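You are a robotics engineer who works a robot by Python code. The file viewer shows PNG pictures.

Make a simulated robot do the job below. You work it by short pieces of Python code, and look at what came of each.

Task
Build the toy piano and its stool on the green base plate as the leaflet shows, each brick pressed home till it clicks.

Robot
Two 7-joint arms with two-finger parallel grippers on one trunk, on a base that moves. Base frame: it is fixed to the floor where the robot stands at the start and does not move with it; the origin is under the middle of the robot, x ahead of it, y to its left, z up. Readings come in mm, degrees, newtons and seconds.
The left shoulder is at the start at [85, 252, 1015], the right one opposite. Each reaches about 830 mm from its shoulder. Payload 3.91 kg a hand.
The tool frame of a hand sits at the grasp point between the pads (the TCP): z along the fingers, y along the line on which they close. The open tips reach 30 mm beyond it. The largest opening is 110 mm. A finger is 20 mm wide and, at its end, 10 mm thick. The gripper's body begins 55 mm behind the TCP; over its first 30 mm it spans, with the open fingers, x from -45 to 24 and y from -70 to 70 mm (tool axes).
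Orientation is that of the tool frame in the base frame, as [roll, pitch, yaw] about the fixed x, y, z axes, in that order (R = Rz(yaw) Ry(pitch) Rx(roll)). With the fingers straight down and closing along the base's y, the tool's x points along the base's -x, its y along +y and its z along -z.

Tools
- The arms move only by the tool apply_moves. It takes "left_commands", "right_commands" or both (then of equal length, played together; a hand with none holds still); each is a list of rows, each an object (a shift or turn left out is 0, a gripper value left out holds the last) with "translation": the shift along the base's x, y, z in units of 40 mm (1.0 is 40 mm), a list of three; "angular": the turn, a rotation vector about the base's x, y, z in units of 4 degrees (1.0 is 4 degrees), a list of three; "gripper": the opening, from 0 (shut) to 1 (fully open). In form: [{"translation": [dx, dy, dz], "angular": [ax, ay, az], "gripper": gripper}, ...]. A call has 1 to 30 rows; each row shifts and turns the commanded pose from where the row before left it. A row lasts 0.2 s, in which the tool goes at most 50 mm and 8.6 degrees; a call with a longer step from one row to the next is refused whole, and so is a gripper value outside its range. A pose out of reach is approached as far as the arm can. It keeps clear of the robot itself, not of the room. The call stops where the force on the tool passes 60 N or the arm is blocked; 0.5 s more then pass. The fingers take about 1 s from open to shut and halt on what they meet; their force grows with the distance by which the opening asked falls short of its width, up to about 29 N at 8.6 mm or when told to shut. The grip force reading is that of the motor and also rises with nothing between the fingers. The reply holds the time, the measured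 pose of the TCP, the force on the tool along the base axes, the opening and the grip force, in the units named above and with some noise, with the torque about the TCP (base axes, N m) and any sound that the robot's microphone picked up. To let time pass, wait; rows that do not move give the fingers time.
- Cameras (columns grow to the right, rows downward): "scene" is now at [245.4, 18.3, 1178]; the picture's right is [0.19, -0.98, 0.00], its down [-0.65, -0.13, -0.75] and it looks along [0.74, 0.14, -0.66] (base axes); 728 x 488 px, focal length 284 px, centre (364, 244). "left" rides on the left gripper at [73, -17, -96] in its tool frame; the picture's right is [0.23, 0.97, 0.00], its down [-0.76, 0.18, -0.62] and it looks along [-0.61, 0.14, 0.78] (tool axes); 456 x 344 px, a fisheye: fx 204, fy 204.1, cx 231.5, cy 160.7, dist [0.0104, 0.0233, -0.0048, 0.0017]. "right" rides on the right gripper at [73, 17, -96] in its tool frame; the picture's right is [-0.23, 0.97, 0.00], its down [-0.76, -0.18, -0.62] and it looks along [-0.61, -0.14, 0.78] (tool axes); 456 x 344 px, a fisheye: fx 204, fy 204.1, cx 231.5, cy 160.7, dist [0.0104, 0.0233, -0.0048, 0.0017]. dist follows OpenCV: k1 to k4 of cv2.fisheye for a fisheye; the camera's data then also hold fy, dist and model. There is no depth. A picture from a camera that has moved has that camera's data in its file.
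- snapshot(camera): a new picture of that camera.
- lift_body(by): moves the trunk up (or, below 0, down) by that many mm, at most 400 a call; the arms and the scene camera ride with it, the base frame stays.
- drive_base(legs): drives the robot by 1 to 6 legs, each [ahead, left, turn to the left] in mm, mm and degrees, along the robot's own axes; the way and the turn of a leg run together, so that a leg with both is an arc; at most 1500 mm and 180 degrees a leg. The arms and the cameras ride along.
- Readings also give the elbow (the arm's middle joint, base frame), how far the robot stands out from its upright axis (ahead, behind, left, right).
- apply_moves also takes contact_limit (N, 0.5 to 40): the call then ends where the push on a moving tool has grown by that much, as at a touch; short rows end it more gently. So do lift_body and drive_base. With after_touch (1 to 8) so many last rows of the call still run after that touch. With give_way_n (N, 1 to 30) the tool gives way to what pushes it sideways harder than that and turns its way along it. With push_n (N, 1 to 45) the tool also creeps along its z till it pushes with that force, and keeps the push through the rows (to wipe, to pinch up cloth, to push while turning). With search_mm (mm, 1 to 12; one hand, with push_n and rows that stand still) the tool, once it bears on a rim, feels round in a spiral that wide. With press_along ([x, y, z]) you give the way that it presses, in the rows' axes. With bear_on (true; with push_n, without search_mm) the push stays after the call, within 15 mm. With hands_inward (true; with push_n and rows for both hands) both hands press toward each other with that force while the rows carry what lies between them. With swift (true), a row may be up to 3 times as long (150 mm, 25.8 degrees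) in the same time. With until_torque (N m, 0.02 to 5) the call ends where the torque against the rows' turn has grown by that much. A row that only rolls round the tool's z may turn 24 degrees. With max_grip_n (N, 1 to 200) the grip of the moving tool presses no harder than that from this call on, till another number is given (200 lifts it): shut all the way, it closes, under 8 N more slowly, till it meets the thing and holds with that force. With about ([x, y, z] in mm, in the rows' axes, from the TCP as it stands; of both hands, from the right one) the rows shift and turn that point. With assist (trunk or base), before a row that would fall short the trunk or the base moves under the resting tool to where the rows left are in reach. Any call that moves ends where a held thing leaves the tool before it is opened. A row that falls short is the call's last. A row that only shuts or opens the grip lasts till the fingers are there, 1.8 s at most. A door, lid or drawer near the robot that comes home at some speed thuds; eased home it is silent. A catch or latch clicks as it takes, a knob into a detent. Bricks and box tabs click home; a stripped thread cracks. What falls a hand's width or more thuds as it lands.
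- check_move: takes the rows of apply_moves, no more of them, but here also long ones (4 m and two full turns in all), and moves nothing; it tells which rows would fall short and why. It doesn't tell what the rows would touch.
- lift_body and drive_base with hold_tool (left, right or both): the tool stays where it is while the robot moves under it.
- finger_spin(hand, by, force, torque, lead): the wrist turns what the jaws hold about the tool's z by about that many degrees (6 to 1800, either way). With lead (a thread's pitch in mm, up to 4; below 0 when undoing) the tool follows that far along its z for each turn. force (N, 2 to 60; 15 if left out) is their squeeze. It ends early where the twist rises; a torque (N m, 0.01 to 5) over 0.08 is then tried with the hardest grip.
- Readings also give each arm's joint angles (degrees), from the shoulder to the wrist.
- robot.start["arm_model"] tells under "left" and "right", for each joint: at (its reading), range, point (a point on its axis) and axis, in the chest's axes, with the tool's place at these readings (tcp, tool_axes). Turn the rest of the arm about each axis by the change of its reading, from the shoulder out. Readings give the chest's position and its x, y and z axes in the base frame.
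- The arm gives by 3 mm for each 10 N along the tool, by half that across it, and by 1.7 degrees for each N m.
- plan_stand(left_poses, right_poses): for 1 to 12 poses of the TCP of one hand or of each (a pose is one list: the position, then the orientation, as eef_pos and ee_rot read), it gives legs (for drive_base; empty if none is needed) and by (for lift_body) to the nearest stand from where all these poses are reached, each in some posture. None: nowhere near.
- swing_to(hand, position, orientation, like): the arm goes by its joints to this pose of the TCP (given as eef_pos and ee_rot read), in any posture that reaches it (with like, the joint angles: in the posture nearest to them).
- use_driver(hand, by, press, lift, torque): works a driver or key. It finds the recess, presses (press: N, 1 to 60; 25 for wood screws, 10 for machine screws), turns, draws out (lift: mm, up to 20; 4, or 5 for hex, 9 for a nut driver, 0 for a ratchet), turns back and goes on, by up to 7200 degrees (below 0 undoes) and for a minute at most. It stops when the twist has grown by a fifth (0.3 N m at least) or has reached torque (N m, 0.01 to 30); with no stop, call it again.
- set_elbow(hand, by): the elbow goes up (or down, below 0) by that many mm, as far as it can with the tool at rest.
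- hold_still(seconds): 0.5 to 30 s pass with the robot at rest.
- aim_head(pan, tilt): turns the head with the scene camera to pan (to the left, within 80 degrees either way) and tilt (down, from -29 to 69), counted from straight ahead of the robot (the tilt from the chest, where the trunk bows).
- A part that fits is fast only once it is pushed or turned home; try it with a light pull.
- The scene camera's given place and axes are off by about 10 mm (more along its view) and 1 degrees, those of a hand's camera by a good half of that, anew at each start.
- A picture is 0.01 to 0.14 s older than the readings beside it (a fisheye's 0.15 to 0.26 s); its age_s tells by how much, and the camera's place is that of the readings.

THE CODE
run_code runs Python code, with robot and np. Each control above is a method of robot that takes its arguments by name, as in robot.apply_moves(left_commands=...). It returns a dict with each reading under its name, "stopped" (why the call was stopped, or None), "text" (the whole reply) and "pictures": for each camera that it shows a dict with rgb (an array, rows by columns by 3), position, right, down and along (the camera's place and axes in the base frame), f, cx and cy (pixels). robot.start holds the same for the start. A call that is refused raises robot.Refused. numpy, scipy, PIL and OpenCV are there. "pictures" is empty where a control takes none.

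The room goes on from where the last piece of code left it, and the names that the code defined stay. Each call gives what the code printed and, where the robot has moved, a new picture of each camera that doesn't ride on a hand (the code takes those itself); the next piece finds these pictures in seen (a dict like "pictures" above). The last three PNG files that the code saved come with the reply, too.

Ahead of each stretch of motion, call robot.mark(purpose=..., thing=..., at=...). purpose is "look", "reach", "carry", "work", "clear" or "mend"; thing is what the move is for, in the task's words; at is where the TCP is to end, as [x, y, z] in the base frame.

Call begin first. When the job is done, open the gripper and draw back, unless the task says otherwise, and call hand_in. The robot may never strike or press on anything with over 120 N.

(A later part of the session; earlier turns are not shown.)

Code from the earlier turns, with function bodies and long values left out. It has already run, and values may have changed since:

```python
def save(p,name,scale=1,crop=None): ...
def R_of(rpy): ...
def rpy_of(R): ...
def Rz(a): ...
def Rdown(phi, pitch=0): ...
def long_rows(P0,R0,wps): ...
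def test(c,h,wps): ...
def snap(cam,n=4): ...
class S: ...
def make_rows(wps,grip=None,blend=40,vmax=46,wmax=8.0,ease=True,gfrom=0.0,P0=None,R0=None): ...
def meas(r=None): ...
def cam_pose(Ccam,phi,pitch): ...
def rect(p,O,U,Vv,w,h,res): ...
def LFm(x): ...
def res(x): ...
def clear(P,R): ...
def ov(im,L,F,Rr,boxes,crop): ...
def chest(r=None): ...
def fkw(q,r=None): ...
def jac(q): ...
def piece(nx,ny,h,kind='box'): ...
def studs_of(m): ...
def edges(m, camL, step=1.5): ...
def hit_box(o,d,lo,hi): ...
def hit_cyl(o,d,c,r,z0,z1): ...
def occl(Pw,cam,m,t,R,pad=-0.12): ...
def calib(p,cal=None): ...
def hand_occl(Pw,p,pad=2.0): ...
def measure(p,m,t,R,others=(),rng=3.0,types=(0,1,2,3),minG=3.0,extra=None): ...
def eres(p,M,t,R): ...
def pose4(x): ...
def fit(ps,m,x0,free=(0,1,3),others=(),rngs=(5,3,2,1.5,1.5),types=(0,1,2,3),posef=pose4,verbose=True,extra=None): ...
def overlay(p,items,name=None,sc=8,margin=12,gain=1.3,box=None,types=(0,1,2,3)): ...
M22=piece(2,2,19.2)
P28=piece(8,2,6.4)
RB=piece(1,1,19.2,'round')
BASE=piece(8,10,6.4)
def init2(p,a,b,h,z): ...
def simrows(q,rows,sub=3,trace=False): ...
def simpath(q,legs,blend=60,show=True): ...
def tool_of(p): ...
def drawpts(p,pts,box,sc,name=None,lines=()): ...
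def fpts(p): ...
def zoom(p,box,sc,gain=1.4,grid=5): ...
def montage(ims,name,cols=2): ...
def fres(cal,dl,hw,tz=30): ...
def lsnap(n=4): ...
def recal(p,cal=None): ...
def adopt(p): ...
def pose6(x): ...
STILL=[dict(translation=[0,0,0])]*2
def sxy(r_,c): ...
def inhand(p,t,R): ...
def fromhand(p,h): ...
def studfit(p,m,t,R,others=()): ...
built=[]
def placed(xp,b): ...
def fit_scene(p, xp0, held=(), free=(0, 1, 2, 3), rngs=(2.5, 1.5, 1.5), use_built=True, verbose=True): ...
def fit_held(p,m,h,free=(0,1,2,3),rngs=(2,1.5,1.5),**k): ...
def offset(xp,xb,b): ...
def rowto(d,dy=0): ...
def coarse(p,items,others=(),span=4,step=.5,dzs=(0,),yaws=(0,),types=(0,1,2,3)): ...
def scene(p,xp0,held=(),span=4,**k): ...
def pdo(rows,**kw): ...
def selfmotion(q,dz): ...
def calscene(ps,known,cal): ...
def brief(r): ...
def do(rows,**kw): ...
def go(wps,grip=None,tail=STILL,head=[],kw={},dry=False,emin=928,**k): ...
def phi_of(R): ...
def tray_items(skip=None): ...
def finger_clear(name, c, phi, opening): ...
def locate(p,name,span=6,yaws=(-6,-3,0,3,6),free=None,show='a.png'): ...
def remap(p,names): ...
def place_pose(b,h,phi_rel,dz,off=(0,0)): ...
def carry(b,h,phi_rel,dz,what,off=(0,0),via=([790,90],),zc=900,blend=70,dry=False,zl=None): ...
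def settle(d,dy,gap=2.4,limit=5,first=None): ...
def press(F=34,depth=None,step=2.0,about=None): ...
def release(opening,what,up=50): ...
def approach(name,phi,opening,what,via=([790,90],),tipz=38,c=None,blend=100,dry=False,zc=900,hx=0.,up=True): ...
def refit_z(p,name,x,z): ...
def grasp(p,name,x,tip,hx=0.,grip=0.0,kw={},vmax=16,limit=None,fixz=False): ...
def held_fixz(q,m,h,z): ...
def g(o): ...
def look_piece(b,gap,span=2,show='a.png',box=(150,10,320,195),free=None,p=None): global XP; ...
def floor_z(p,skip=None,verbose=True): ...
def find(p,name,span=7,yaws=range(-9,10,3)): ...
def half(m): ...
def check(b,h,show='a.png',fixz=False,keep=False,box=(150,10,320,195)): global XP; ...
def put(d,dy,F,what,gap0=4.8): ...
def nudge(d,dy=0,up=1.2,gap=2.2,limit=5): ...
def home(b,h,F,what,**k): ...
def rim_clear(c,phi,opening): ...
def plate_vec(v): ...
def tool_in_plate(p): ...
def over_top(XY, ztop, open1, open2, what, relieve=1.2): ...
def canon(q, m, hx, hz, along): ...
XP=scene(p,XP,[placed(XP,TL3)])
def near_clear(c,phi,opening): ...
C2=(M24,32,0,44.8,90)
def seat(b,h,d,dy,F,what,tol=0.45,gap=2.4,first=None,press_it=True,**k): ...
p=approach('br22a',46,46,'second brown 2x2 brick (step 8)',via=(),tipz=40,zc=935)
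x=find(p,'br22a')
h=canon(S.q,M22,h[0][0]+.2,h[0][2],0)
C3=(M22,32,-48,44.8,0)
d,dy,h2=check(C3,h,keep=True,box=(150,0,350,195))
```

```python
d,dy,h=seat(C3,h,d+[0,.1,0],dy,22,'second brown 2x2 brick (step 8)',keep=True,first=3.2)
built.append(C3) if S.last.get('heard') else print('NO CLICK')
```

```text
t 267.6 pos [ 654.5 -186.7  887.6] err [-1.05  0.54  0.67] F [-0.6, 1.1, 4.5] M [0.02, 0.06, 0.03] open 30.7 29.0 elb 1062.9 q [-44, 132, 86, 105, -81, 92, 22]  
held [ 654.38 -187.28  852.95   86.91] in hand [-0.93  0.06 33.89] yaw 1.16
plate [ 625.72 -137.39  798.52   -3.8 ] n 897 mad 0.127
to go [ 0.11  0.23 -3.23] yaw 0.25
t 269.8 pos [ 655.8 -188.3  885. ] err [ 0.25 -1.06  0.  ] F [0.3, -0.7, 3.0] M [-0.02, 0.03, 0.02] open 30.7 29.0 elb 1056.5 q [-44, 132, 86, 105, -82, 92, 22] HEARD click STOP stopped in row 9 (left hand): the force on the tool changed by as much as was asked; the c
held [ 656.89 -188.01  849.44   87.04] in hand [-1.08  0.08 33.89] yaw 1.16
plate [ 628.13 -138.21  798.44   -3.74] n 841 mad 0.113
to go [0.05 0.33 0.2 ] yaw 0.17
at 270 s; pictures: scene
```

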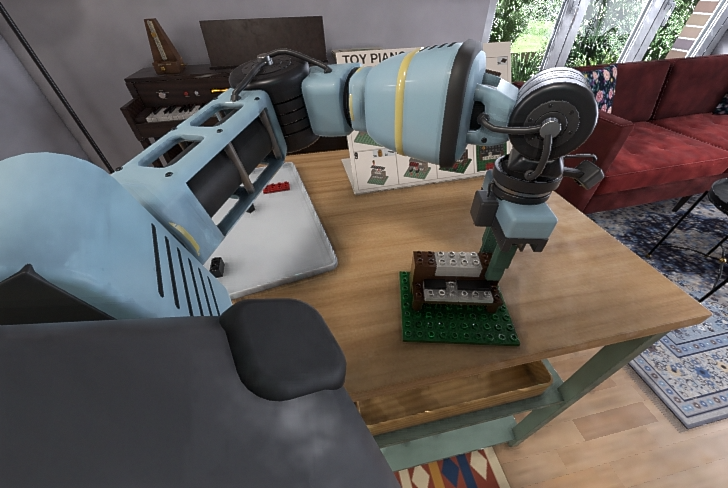

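```python
approach('lid',175.7,48,'black 2x8 plate (step 9)',via=([770,100],),tipz=28,zc=945,dry=True)
release(42,'second brown 2x2 brick (step 8)')
p=approach('lid',175.7,48,'black 2x8 plate (step 9)',via=([770,100],),tipz=28,zc=945)
x=find(p,'lid',span=8); xf=fit([p],P28,x,free=range(4),rngs=(1.5,1.5))
```

```text
clear [(81.9, 'blk_a'), (141.3, 'blk_b')]
17 every row is in reach elbow min 946.0 [-39.  36.  96. 121. -93. 110.  30. 508. 513. 946.   0.]
t 270.4 pos [ 655.7 -186.6  883.7] err [ 0.15  0.64 -1.3 ] F [-0.1, 0.5, -0.2] M [0.0, 0.02, -0.02] open 41.9 0.0 elb 1059.6 q [-44, 132, 86, 105, -81, 92, 22]  
clear [(81.9, 'blk_a'), (141.3, 'blk_b')]
t 274.3 pos [762.1 374.9 859. ] err [-0.2   0.41 -2.3 ] F [0.4, 0.0, 0.6] M [0.01, 0.0, 0.03] open 47.8 0.1 elb 994.3 q [-50, 35, 96, 121, -88, 100, 30]  
   lid [758.89 374.09 801.4  175.53] 629 0.22
floor 801.27 from cmd 800.72
fit [758.87 374.08 801.27 175.53] n 634 mad 0.123
fit [758.89 374.09 801.4  175.53] n 629 mad 0.12
at 274 s; pictures: scene, a.png, b.png
```

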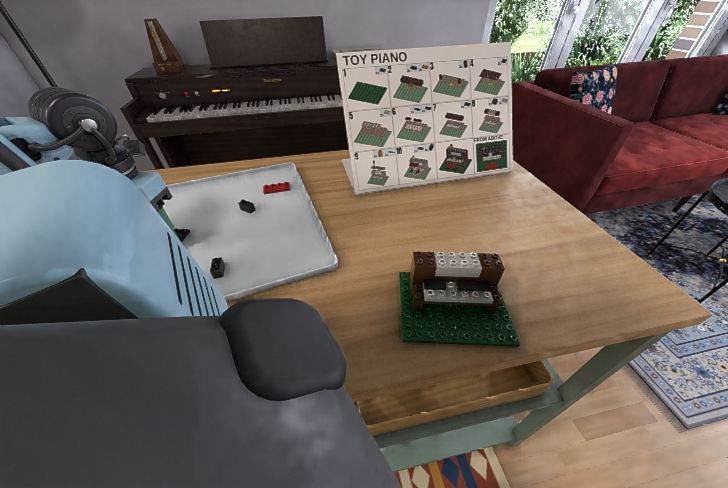

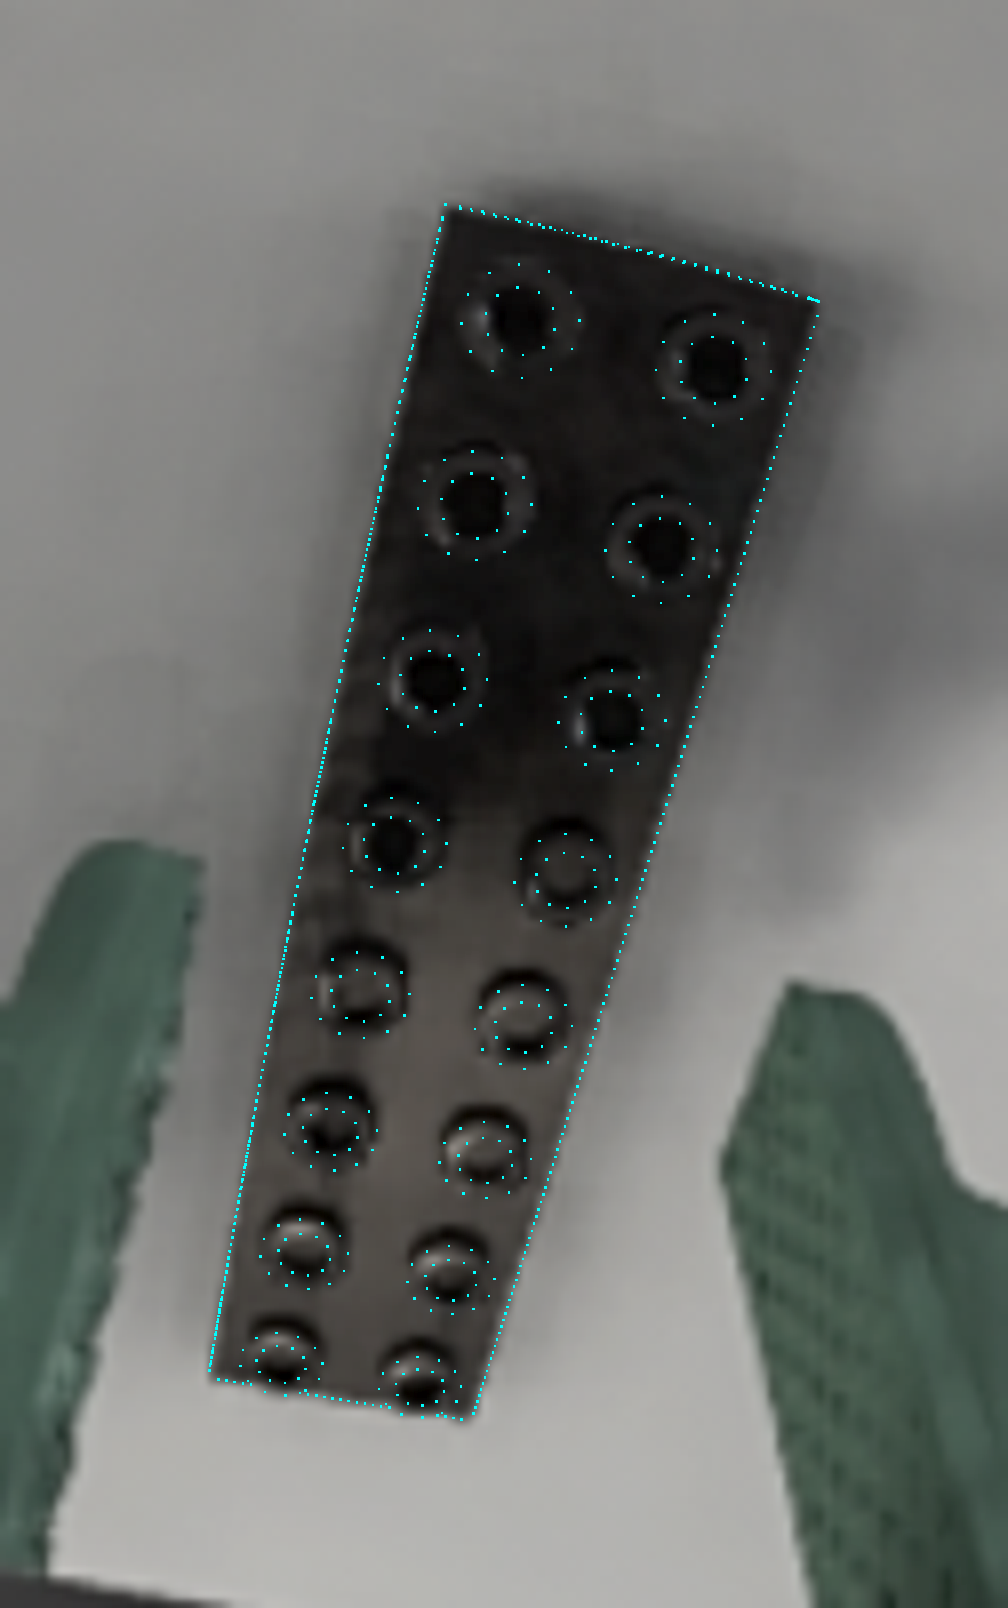

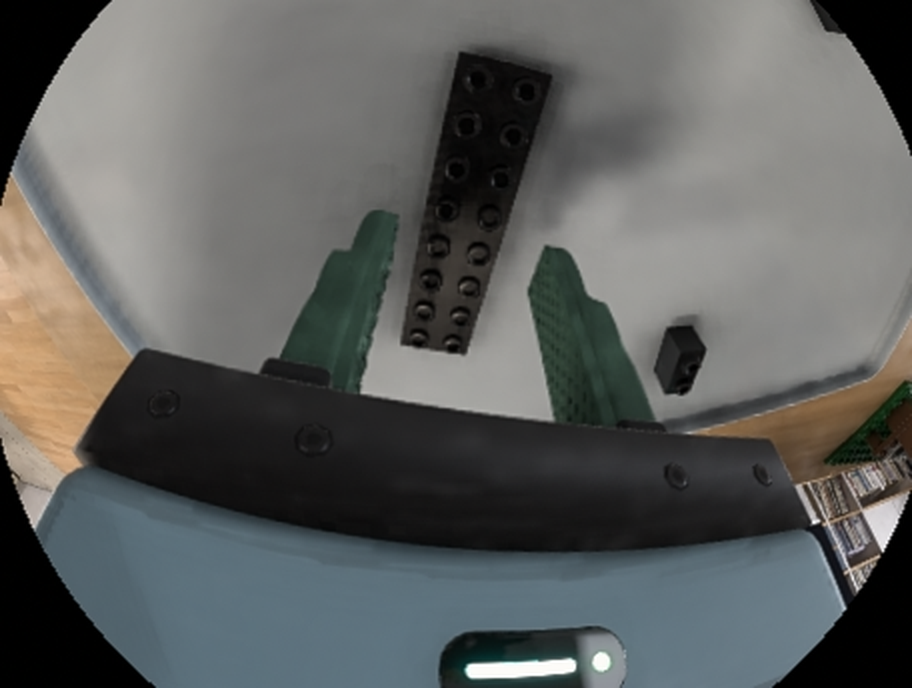

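```python
h=grasp(p,'lid',xf,tip=2.0,limit=6,vmax=11)
LID=(P28,32,0,64.0,90)
XPN=np.array([628.4,-137.0,800.8,-3.8])
carry(LID,h,90,9,'black 2x8 plate (step 9)',via=([780,110],),zc=945,zl=905)
d,dy,h2=check(LID,h,box=(150,0,350,205))
q=S.q; t,R=fromhand(q,h2); fit([q],P28,list(t)+[rpy_of(R)[2],0,0],free=range(6),posef=pose6,rngs=(2,1.5,1.5)); fit_scene(q,list(XP)+[0,0],[(P28,t,R)],free=range(6))
```

```text
grasp d [ -0.75   0.85 -24.02] dyaw 0.25
t 275.9 pos [761.3 374.3 835.4] err [-0.25 -1.05 -1.88] F [-1.3, -0.3, -0.1] M [-0.04, -0.02, -0.01] open 47.8 0.0 elb 983.6 q [-48, 34, 92, 121, -91, 98, 30]  
t 277.1 pos [761.3 374.3 835.4] err [-0.25 -1.05 -1.88] F [1.4, -0.2, -0.2] M [-0.02, -0.04, 0.01] open 30.9 28.8 elb 983.6 q [-48, 34, 92, 121, -91, 98, 30]  
held [759.6  374.13 802.55 175.26] in hand [-0.65  0.   31.75] yaw 0.07
t 280.8 pos [ 660.6 -141.2  911.4] err [ 0.31 -1.43 -0.55] F [-0.4, 0.1, 0.5] M [0.0, 0.0, 0.03] open 30.9 29.0 elb 1062.0 q [-42, 125, 90, 112, -80, 96, 22]  
held [ 660.77 -141.81  877.69   85.56] in hand [-0.77  0.02 31.93] yaw 0.09
plate [ 626.34 -139.02  797.1    -3.86] n 972 mad 0.107
to go [ -2.5    0.63 -10.19] yaw 0.58
fit [ 660.88 -141.87  877.98   85.62   -0.41   -0.81] n 469 mad 0.113
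plate [ 626.43 -138.92  797.35   -3.94    0.44   -0.19] n 963 mad 0.101
at 281 s; pictures: scene, a.png
```

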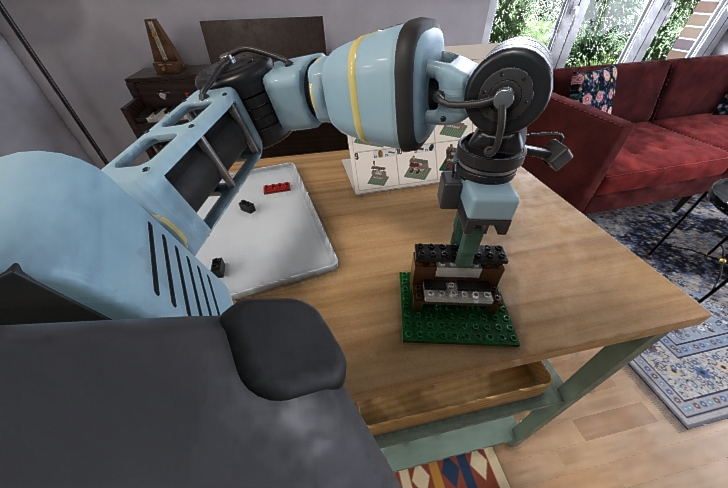

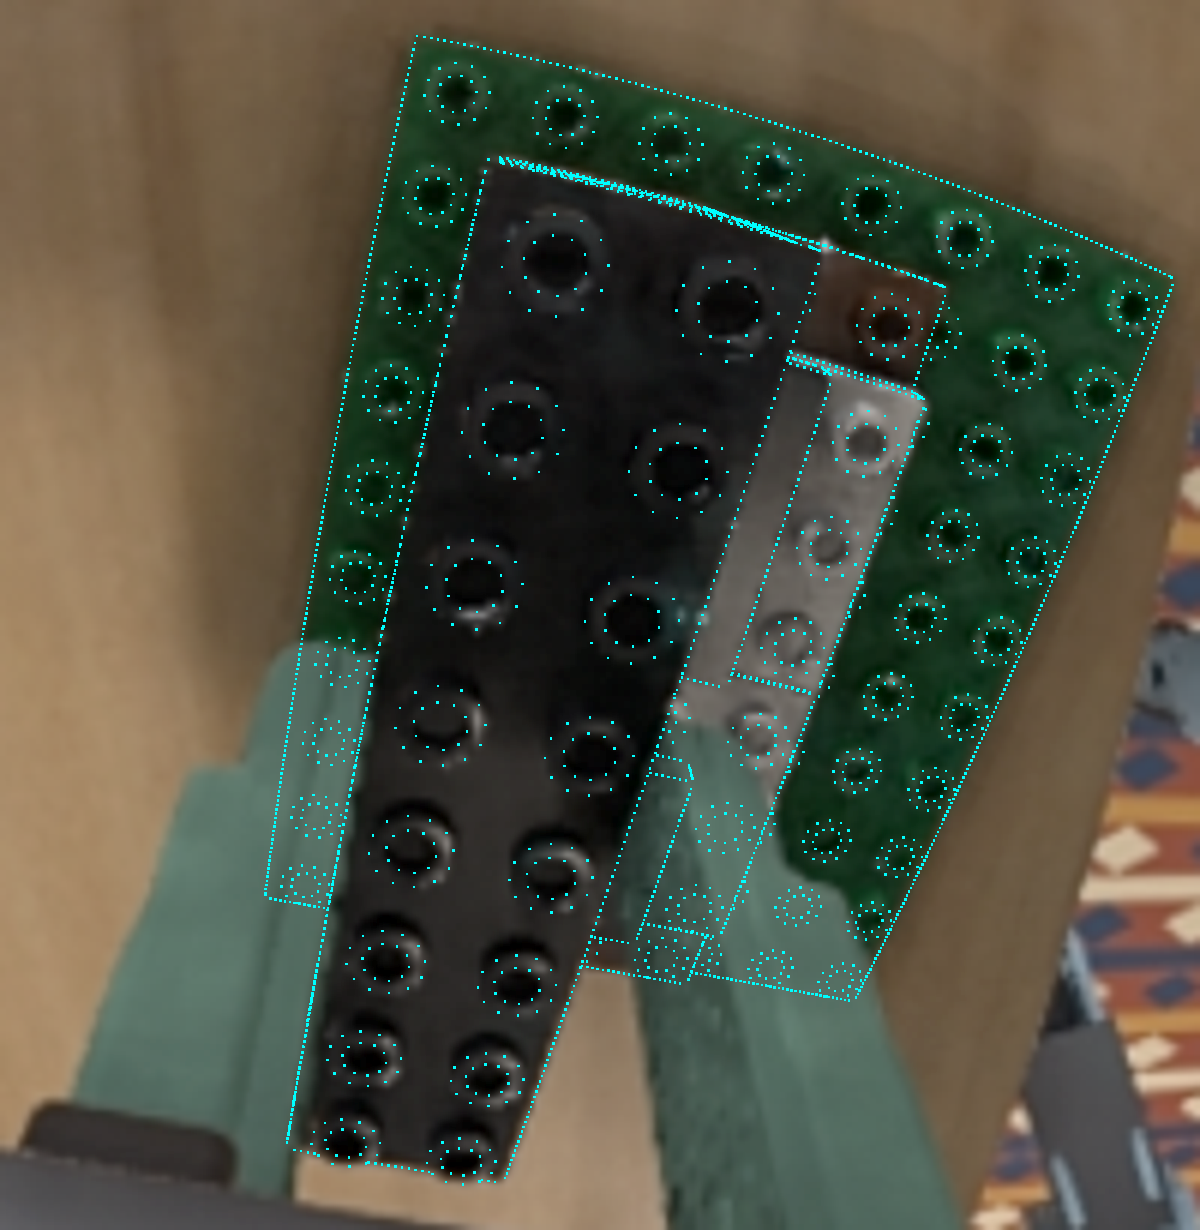

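```python
def check(b,h,show='a.png',fixz=False,keep=False,box=(150,10,320,195),p=None):
    global XP
    p=p or lsnap(6); m=b[0]; S.q=p
    xb,h2=fit_held(p,m,h,free=[k for k in range(4) if not((k==3 and m['kind']=='round') or (k==2 and (fixz or keep)))])
    if keep: t,R=fromhand(p,h); xb=np.r_[t,rpy_of(R)[2]]; h2=h
    XP=scene(p,XP,[(m,*pose4(xb))],span=5); d,dy=offset(XP,xb,b)
    if b[3]>30:
        x6=fit_scene(p,list(XP)+[0,0],[(m,*pose4(xb))],free=range(6),rngs=(1.5,1.5)); t6,R6=pose6(x6); d6=t6+R6@np.array([b[1],b[2],6.4+b[3]])-xb[:3]
        d=.3*d+.7*d6; dy+=.7*(x6[3]-XP[3])*(m['kind']!='round'); print('to go with tilt',d,round(dy,2))
    if show:
        its=[(m,*pose4(xb))]+[placed(XP,k) for k in [(BASE,0,0,-6.4,0)]+built]; overlay(p,its,show,sc=6,box=box)
    return d,dy,h2
d,dy,h=check(LID,h,show=None,p=q)
settle(d,dy,gap=2.4,first=3.0)
d,dy,h=check(LID,h,show=None)
q=S.q; t,R=fromhand(q,h); fit([q],P28,list(t)+[rpy_of(R)[2],0,0],free=range(6),posef=pose6,rngs=(2,1.5,1.5))
```

```text
held [ 660.77 -141.81  877.69   85.56] in hand [-0.77  0.02 31.93] yaw 0.09
plate [ 626.34 -139.02  797.1    -3.86] n 972 mad 0.107
to go [ -2.5    0.63 -10.19] yaw 0.58
plate [ 626.43 -138.92  797.35   -3.94    0.44   -0.19] n 963 mad 0.102
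to go with tilt [-2.61  0.29 -9.95] 0.52
t 282.5 pos [ 657.8 -139.9  905.6] err [ 0.12 -0.43  0.  ] F [0.6, 0.1, 1.2] M [0.04, 0.01, 0.01] open 30.9 29.0 elb 1058.7 q [-42, 125, 90, 113, -80, 96, 24]  STOP stopped in row 6 (left hand): the force on the tool changed by as much as was asked; the c
held [ 656.94 -141.36  873.12   85.92] in hand [-0.73  0.1  31.93] yaw 0.02
plate [ 625.72 -139.17  798.6    -3.94] n 970 mad 0.103
to go [ 0.71 -0.01 -4.12] yaw 0.14
plate [ 625.76 -139.05  798.84   -4.03    0.5     0.03] n 944 mad 0.103
to go with tilt [ 0.76 -0.39 -3.98] 0.08
fit [ 656.95 -141.31  872.95   85.82    0.37   -0.65] n 475 mad 0.105
at 282 s; pictures: scene
```

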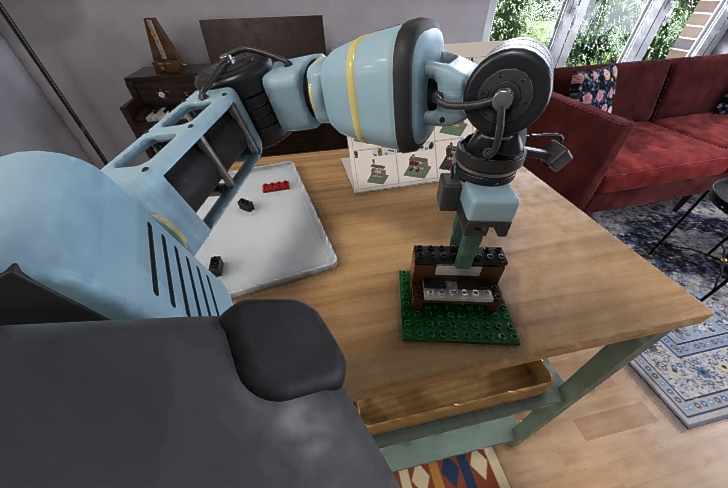

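```python
nudge(d,dy,up=0.9)
d,dy,h=check(LID,h,show=None)
```

```text
t 284.0 pos [ 659.3 -141.8  907. ] err [ 0.86 -1.94  3.18] F [0.8, -0.3, 4.5] M [0.24, 0.01, -0.02] open 30.9 29.2 elb 1057.7 q [-42, 125, 90, 112, -79, 97, 23]  
held [ 657.04 -141.17  873.97   86.19] in hand [-0.73 -0.04 31.62] yaw 0.21
plate [ 624.76 -138.16  799.28   -3.89] n 960 mad 0.101
to go [-0.35  0.84 -4.29] yaw -0.09
plate [ 624.87 -138.06  799.54   -3.99    0.43   -0.25] n 960 mad 0.098
to go with tilt [-0.49  0.5  -4.03] -0.15
at 284 s; pictures: scene
```

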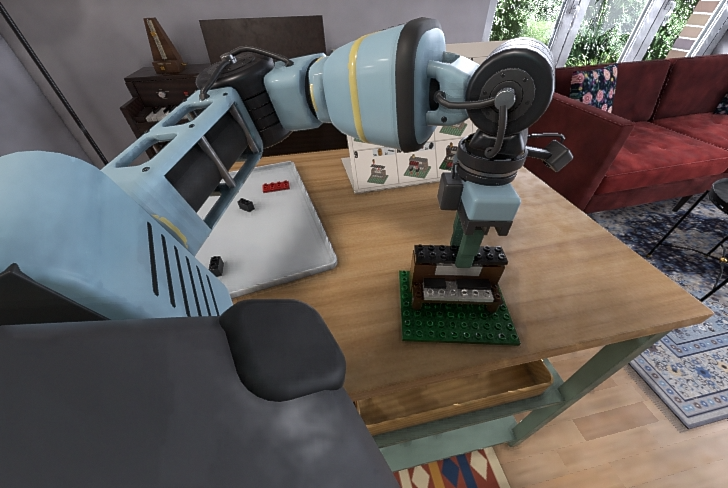

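```python
do([rowto([-0.15,0.25,0.9]),rowto([-0.2,0.3,0],-0.1),rowto([-0.1,0.25,-0.3]),rowto([0,0,-0.7])]+STILL)
d,dy,h=check(LID,h,show=None)
q=S.q; t,R=fromhand(q,h); fit([q],P28,list(t)+[rpy_of(R)[2],0,0],free=range(6),posef=pose6,rngs=(2,1.5,1.5))
```

```text
t 285.3 pos [ 658.4 -140.7  905.6] err [ 0.41 -1.64  1.88] F [0.7, 0.0, 4.4] M [0.12, 0.03, 0.01] open 30.9 29.2 elb 1056.3 q [-42, 125, 90, 113, -80, 96, 23]  
held [ 657.91 -141.01  872.59   86.14] in hand [-0.66 -0.06 31.65] yaw 0.15
plate [ 625.65 -138.99  798.49   -3.77] n 955 mad 0.094
to go [-0.33 -0.09 -3.7 ] yaw 0.1
plate [ 625.71 -138.84  798.74   -3.83    0.51   -0.07] n 944 mad 0.093
to go with tilt [-0.35 -0.45 -3.51] 0.05
fit [ 658.06 -141.06  872.83   86.18   -0.24   -1.13] n 482 mad 0.124
at 285 s; pictures: scene
```

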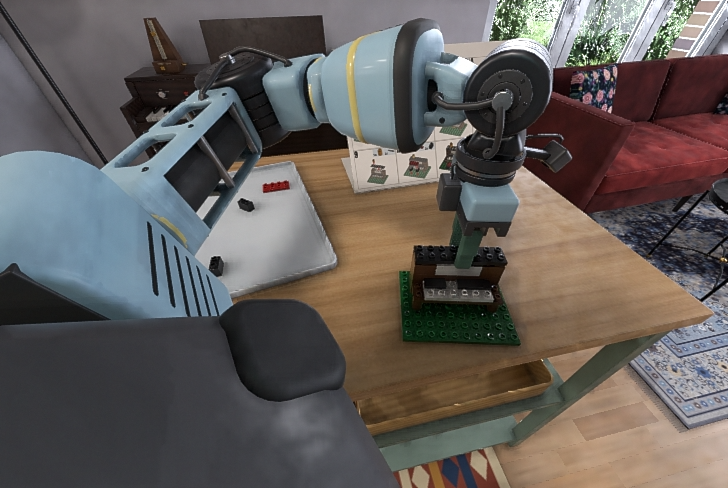

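```python
robot.mark(purpose='work',thing='press home: black 2x8 plate (step 9)',at=[float(v) for v in S.P-[0,0,2.5]])
r=do([rowto([0,0.1,-2.0])]*14+STILL,contact_limit=36)
d,dy,h=check(LID,h,show='a.png',box=(150,0,350,205))
q=S.q; t,R=fromhand(q,h); fit([q],P28,list(t)+[rpy_of(R)[2],0,0],free=range(6),posef=pose6,rngs=(2,1.5,1.5))
```

```text
t 288.5 pos [ 658.9 -140.6  900.3] err [ 0.91 -1.7  -0.09] F [0.2, -0.1, 4.1] M [-0.16, -0.07, -0.01] open 30.9 29.0 elb 1058.0 q [-42, 124, 88, 114, -80, 94, 23]  STOP stopped in row 13 (left hand): the force on the tool changed by as much as was asked; the 
held [ 659.25 -141.15  869.46   86.5 ] in hand [-0.16  0.06 30.19] yaw 0.32
plate [ 627.22 -138.43  799.23   -3.71] n 948 mad 0.105
to go [-0.1   0.65  0.16] yaw -0.21
plate [ 627.26 -138.34  799.4    -3.78    0.34   -0.03] n 939 mad 0.101
to go with tilt [-0.1   0.4   0.28] -0.25
fit [ 659.32 -141.34  870.64   86.62   -1.87    0.42] n 454 mad 0.155
at 288 s; pictures: scene, a.png
```

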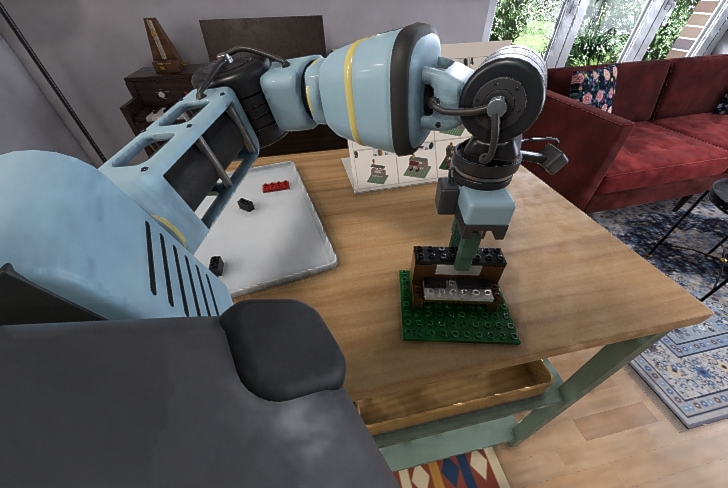

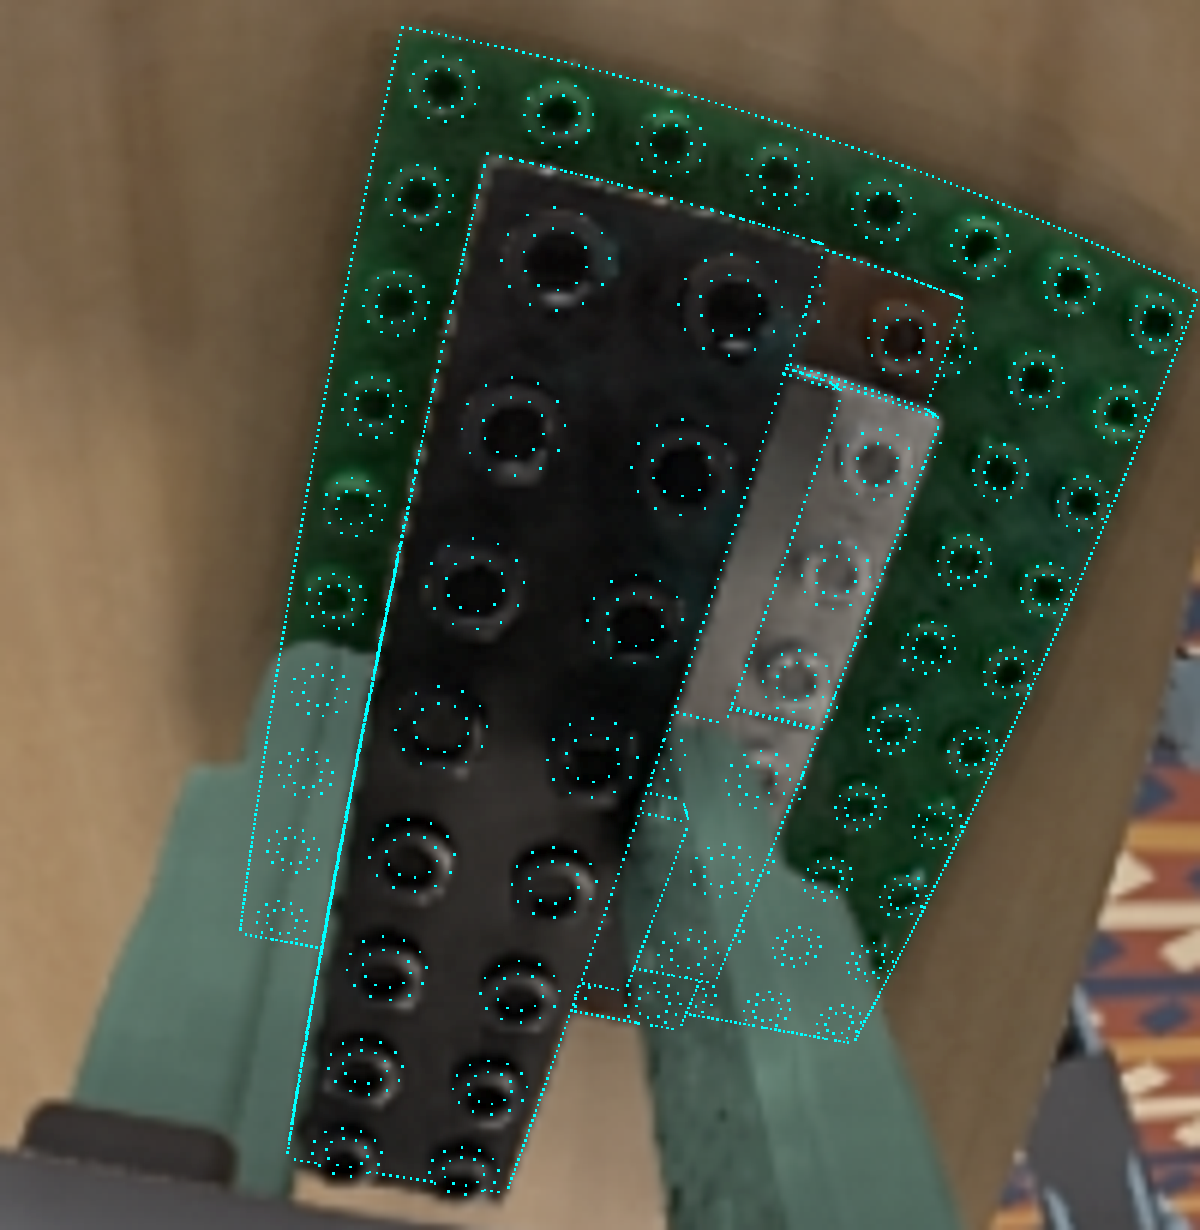

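```python
def lid_state(q):
    x6=fit_scene(q,list(XP)+[0,0],[placed(XP,LID)],free=range(6),rngs=(1.5,1.5),verbose=False); t6,R6=pose6(x6); _,t,_=placed(XP,LID); best=None
    for dz in (0,1,2):
        for tx in (-2.5,-1,0,1):
            xx=fit([q],P28,list(t+[0,0,dz])+[XP[3]+90,tx,0],free=range(6),posef=pose6,rngs=(2,1.5,1.5),verbose=False); M=measure(q,P28,*pose6(xx),rng=1.2); e=eres(q,M,*pose6(xx))/M['w']; s=(M['w']*np.exp(-e**2/.3)).sum()
            if best is None or s>best[0]: best=(s,xx)
    t,R=pose6(best[1]); print('lid',best[1],'plate',x6)
    for Y in (64,0,-64): print(Y,((t+R@np.array([Y,0,0])-t6)@R6-[32,Y,70.4]))
lid_state(q)
sc_=snap('scene',8); save(sc_,'a.png',10,(395,225,530,350))
```

```text
lid [ 659.75 -141.21  872.15   86.29   -0.38   -1.23] plate [ 627.26 -138.34  799.4    -3.78    0.34   -0.03]
64 [ 0.56 -0.3   1.64]
0 [ 0.62 -0.29  2.34]
-64 [ 0.69 -0.29  3.05]
at 288 s; pictures: a.png
```

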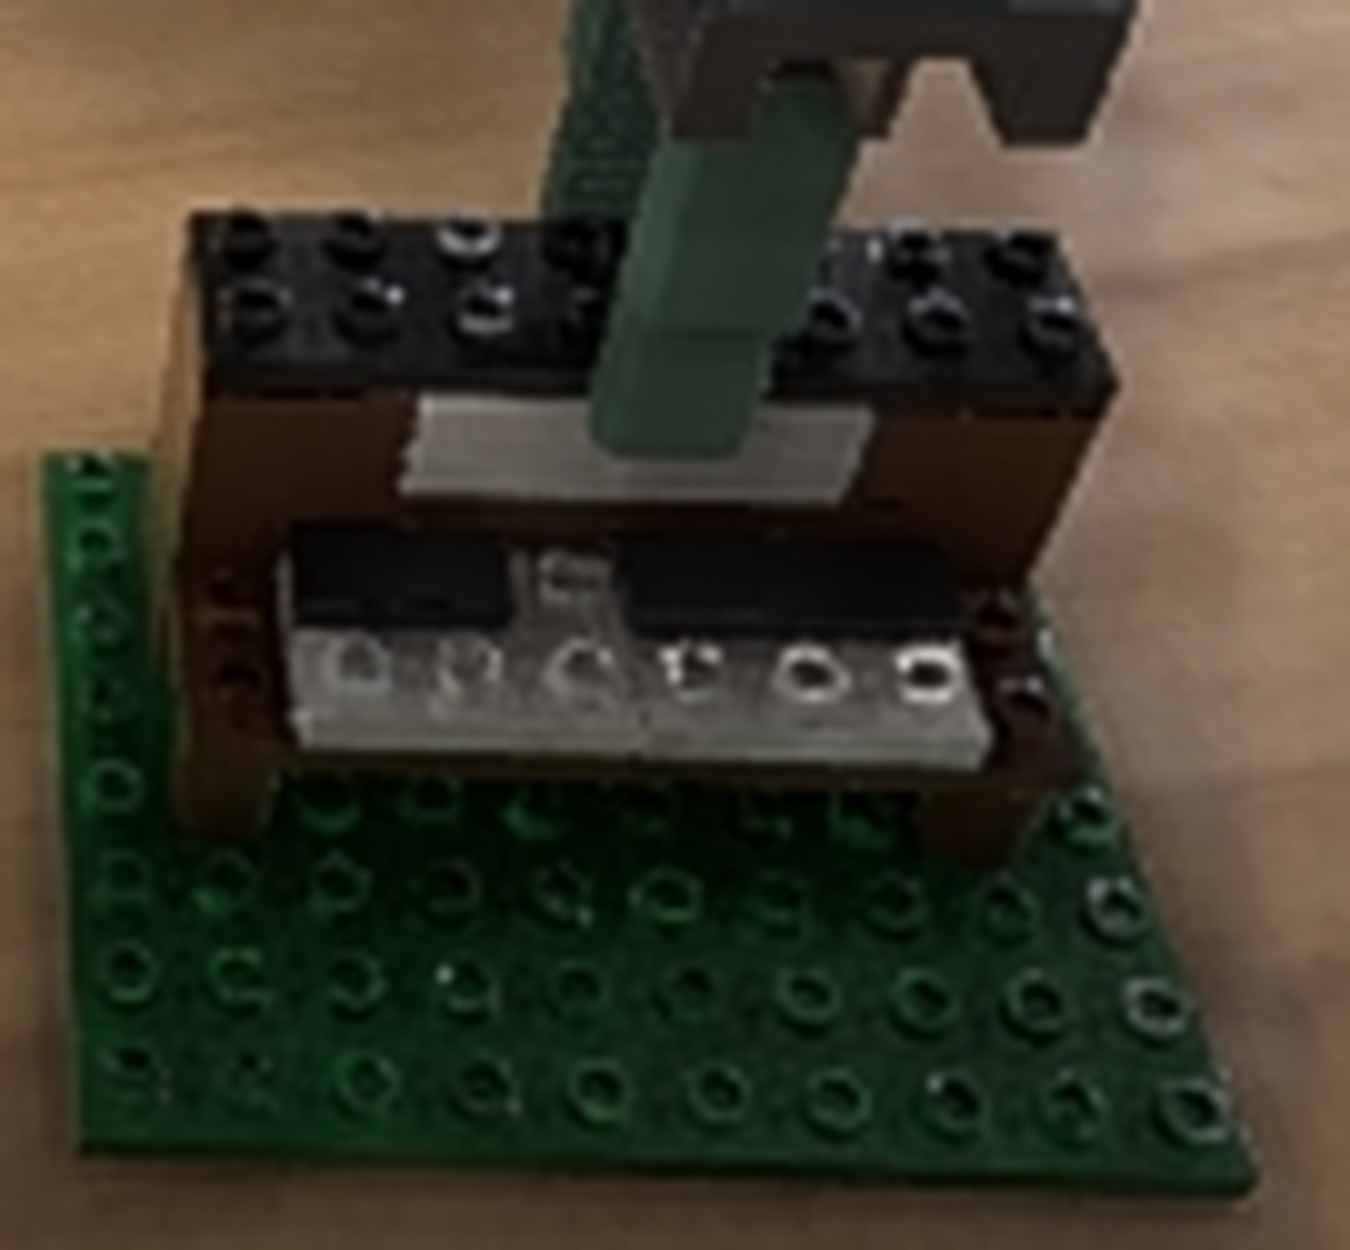

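```python
over_top((32,0),64+10.8+2.3,40,8,'black 2x8 plate (step 9)',relieve=2.0)
p=lsnap(4); S.q=p; XP=scene(p,XP,[placed(XP,LID)]); print('tips',tool_in_plate(p))
Pb=S.P.copy(); zb=meas()[0][2]
r=do([rowto([0,0.05,-2.0])]*15+STILL)
p=lsnap(4); S.q=p; XP=scene(p,XP,[placed(XP,LID)]); print('tips',tool_in_plate(p))
```

```text
tips at [32.03 -0.36 64.03] move [-0.01  0.37  0.  ] 16.2721100405616
t 291.1 pos [ 656.5 -139.9  917. ] err [-1.48 -1.37 -1.66] F [-0.3, 0.5, 0.2] M [-0.02, -0.01, 0.02] open 7.6 0.1 elb 1067.5 q [-39, 125, 88, 113, -78, 96, 23]  
plate [ 624.85 -138.51  799.52   -4.2 ] n 1105 mad 0.098
tips [31.38  0.22 80.76]
t 294.6 pos [ 657.5 -139.9  910.4] err [-0.48 -2.12 21.74] F [1.8, 1.7, 47.8] M [0.42, 0.01, -0.01] open 7.6 0.1 elb 1061.7 q [-41, 125, 89, 113, -80, 96, 23] HEARD click 
plate [ 625.58 -136.93  798.71   -4.12] n 1104 mad 0.102
tips [30.99  0.15 74.68]
at 295 s; pictures: scene
```

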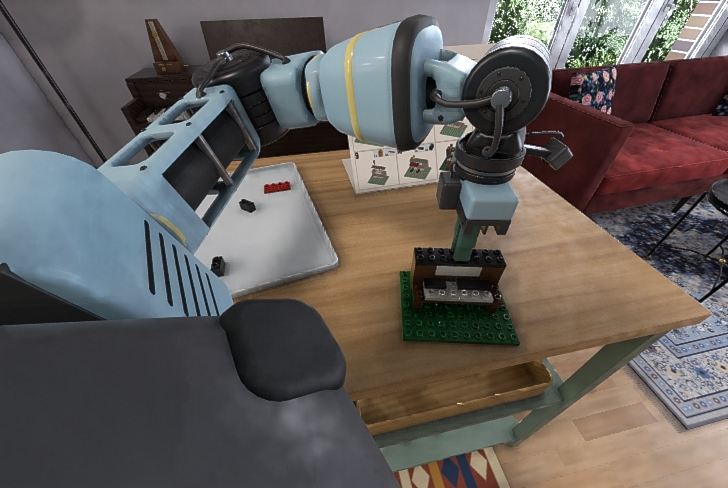

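```python
robot.mark(purpose='clear',thing='black 2x8 plate (step 9)',at=[658,-138,935])
r=do([rowto([0,-0.25,7.0])]*3+[{**rowto([0,0,12]),**g(30)},rowto([0,0,12])]+STILL+[dict(translation=[0,0,0])])
p=lsnap(8); S.q=p; XP=scene(p,XP,[placed(XP,LID)]); lid_state(p)
overlay(p,[placed(XP,k) for k in [LID,(BASE,0,0,-6.4,0)]+built],'a.png',sc=6,box=(150,0,350,205))
```

```text
t 296.3 pos [ 659.3 -139.1  933. ] err [ 1.32 -0.57 -0.66] F [-0.3, -0.3, -0.2] M [0.02, 0.01, -0.02] open 29.8 0.0 elb 1068.3 q [-39, 126, 90, 112, -77, 99, 23]  
plate [ 624.69 -136.42  798.85   -4.06] n 1087 mad 0.112
lid [ 656.46 -138.23  868.34   85.54    0.92    0.05] plate [ 624.79 -136.29  799.07   -4.14    0.47   -0.24]
64 [ 0.35  0.93 -0.79]
0 [-0.01  0.93 -1.26]
-64 [-0.37  0.94 -1.72]
at 296 s; pictures: scene, a.png
```

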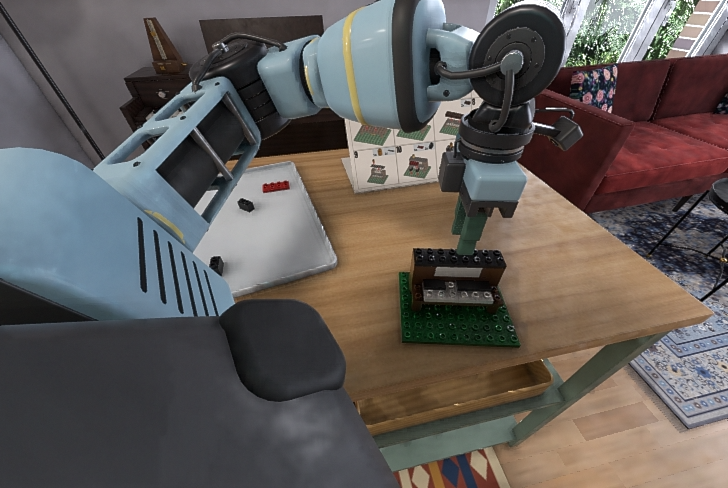

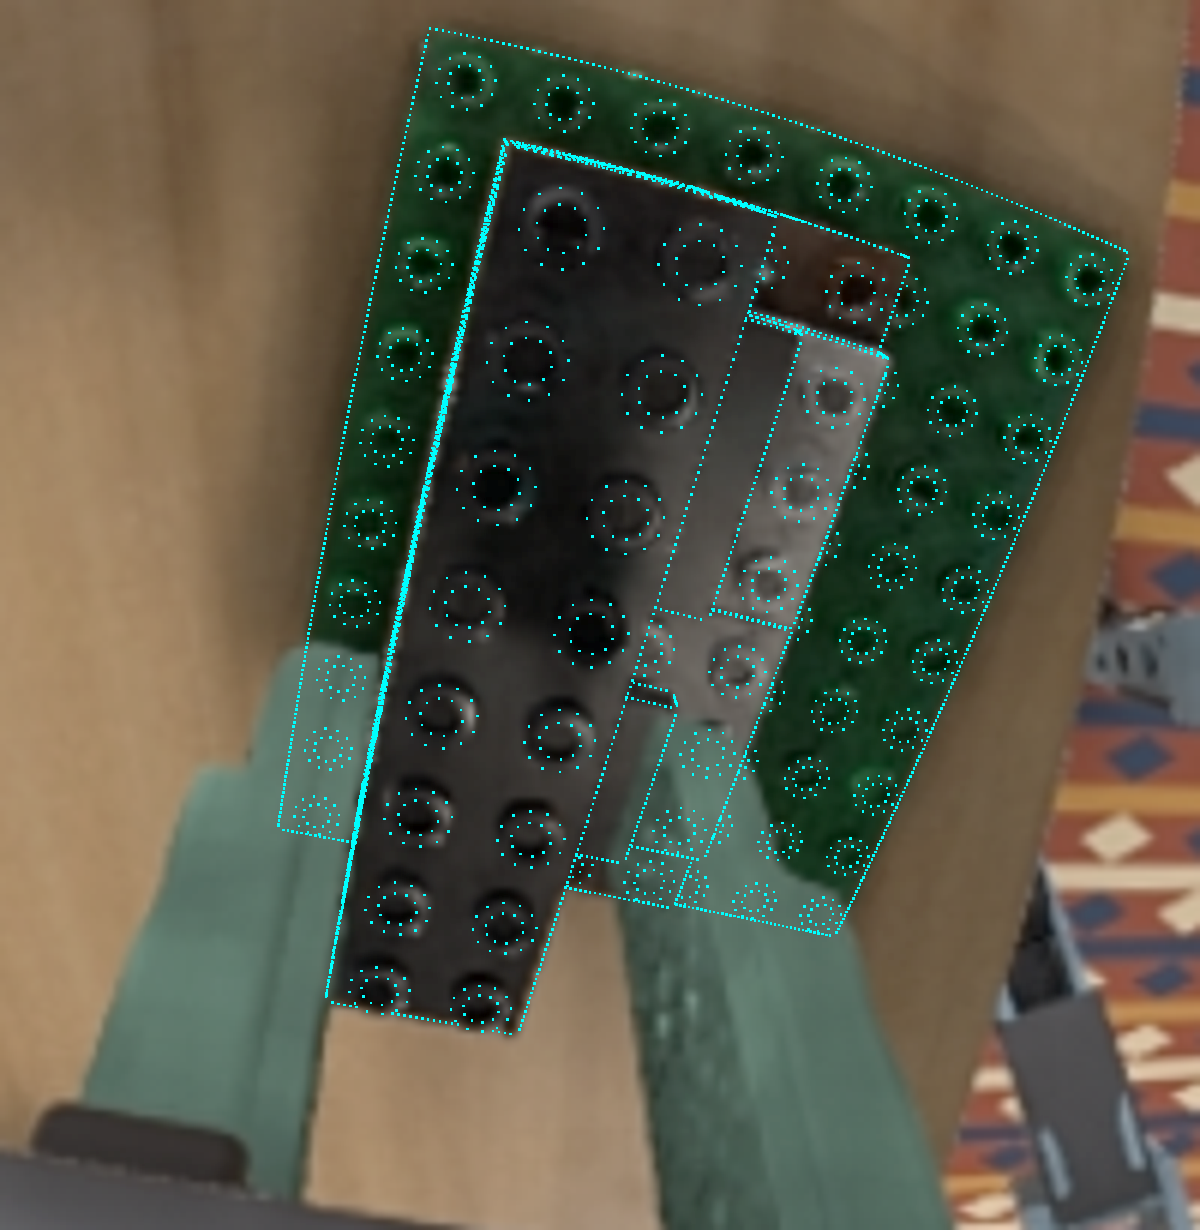

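```python
built.append(LID)
approach('candle',62,32,'gold round brick (step 9)',via=([770,120],[730,350]),tipz=36,zc=940,dry=True)
p=approach('candle',62,32,'gold round brick (step 9)',via=([770,120],[730,350]),tipz=36,zc=940)
x=find(p,'candle',span=8); xf=fit([p],RB,x,free=range(3),rngs=(1.5,1.5))
```

```text
clear [(214.0, 'blk_a'), (337.9, 'blk_b')]
18 every row is in reach elbow min 931.0 [ -40.    1.  109.  131.  -90.  114. -111.  308.  486.  931.    0.]
clear [(214.0, 'blk_a'), (337.9, 'blk_b')]
t 300.5 pos [590.6 475.1 868. ] err [-0.58 -0.84 -1.3 ] F [-0.6, 0.4, -0.3] M [-0.01, -0.01, 0.0] open 31.5 0.0 elb 980.5 q [-48, -1, 104, 130, -86, 104, -111]  
floor 801.89 from cmd 801.89
fit [594.85 479.82 801.89   0.  ] n 88 mad 0.193
fit [594.61 479.13 803.37   0.  ] n 88 mad 0.171
at 300 s; pictures: scene, a.png, b.png
```

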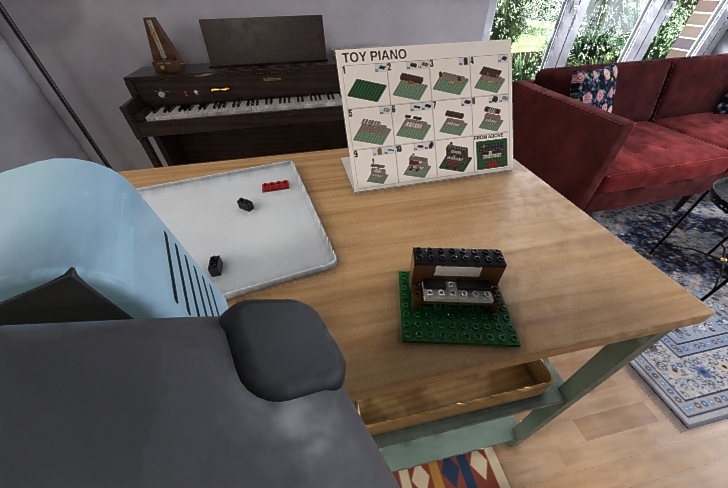

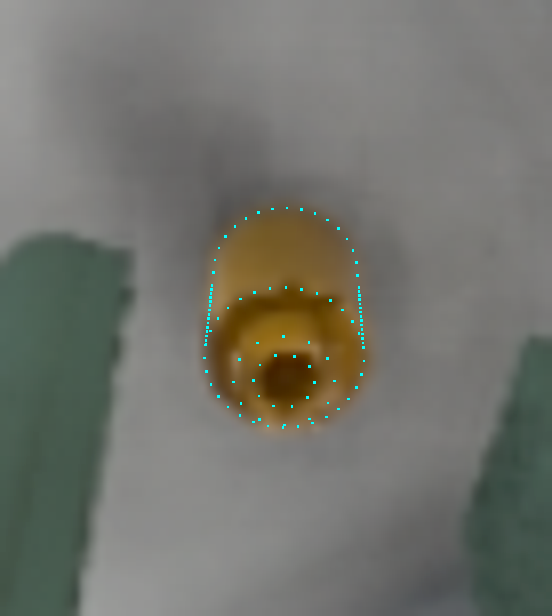

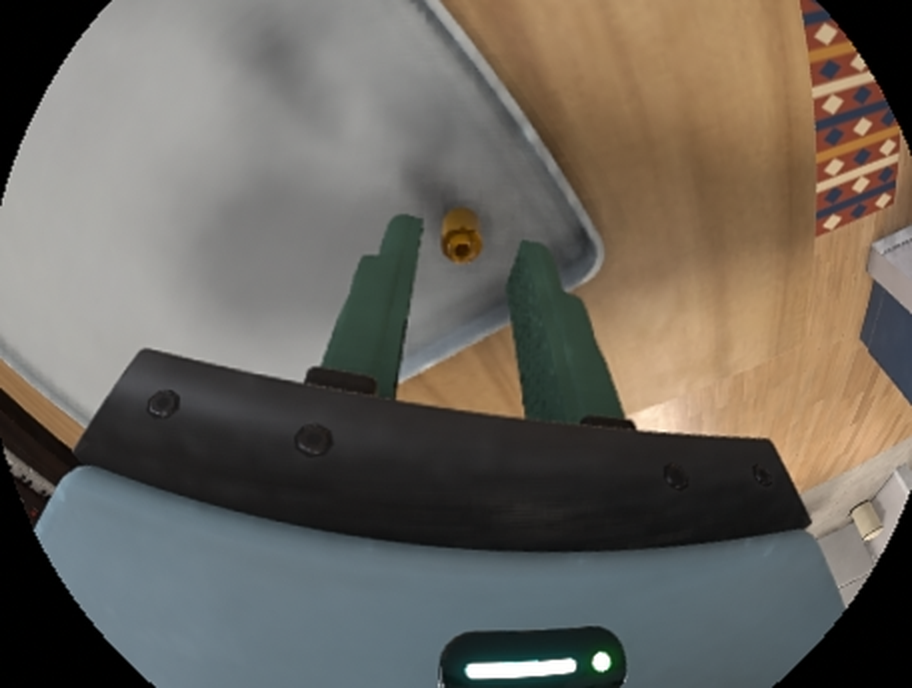

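```python
x=refit_z(p,'candle',x,802.4); print(near_clear(x,62,32))
h=grasp(p,'candle',x,tip=8.8,fixz=True,limit=6,vmax=11)
q=S.q; _,hf=fit_held(q,RB,h,free=(0,1,2)); zc=floor_z(q); print('from cmd',q['P'][2]-zc)
hz=np.average([hf[0][2],q['P'][2]-zc,38.2],weights=[1,1.3,1]); h=held_fixz(q,RB,h,hz); h=(np.array([h[0][0],0.05,hz]),h[1]); overlay(q,[(RB,*fromhand(q,h))],'b.png',sc=10,margin=18)
CAN=(RB,40,40,70.4,0)
XPN=np.array([627.0,-136.5,801.0,-4.0])
carry(CAN,h,0,9,'gold round brick (step 9)',via=([730,350],[770,120]),zc=955,zl=905)
d,dy,h2=check(CAN,h,keep=True,box=(150,0,350,195))
```

```text
fit [594.77 479.59 802.4    0.  ] n 88 mad 0.191
16.6
grasp d [  3.16   4.44 -25.4 ] dyaw 0
t 302.1 pos [594.7 479.8 842.6] err [ 0.35 -0.57 -1.3 ] F [0.5, 0.0, 0.9] M [-0.01, 0.0, -0.01] open 31.5 0.0 elb 974.2 q [-48, -2, 99, 130, -89, 101, -112]  
t 303.3 pos [594.8 479.9 842.4] err [ 0.45 -0.47 -1.5 ] F [0.1, 0.0, -0.2] M [0.0, 0.02, -0.01] open 14.4 28.9 elb 974.2 q [-48, -2, 99, 130, -89, 101, -112]  
held [593.74 477.77 803.73 -28.75] in hand [ 0.17  0.24 38.8 ] yaw -90.0
held [593.84 478.61 802.43 -28.75] in hand [-0.61  0.56 40.09] yaw 90.0
floor 803.22 from cmd 803.22
from cmd 39.304633102132925
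held [593.78 478.04 803.32 -28.75] in hand [-0.08  0.34 39.21] yaw 90.0
t 307.5 pos [ 668.7 -100.7  924.7] err [-0.91 -1.27 -1.31] F [-0.6, 0.4, 0.1] M [0.0, 0.01, 0.0] open 14.4 28.9 elb 1061.9 q [-39, 118, 90, 118, -77, 98, -69]  
held [ 668.44 -101.22  886.65  -95.01] in hand [-0.05  0.24 39.21] yaw -90.0
plate [ 622.26 -136.4   799.06   -4.5 ] n 1397 mad 0.116
to go [ -3.19   1.75 -10.78] yaw 0
plate [ 622.28 -136.24  798.97   -4.36    0.37   -0.01] n 1394 mad 0.111
to go with tilt [ -3.25   1.58 -10.68] 0.0
at 307 s; pictures: scene, b.png, a.png
```

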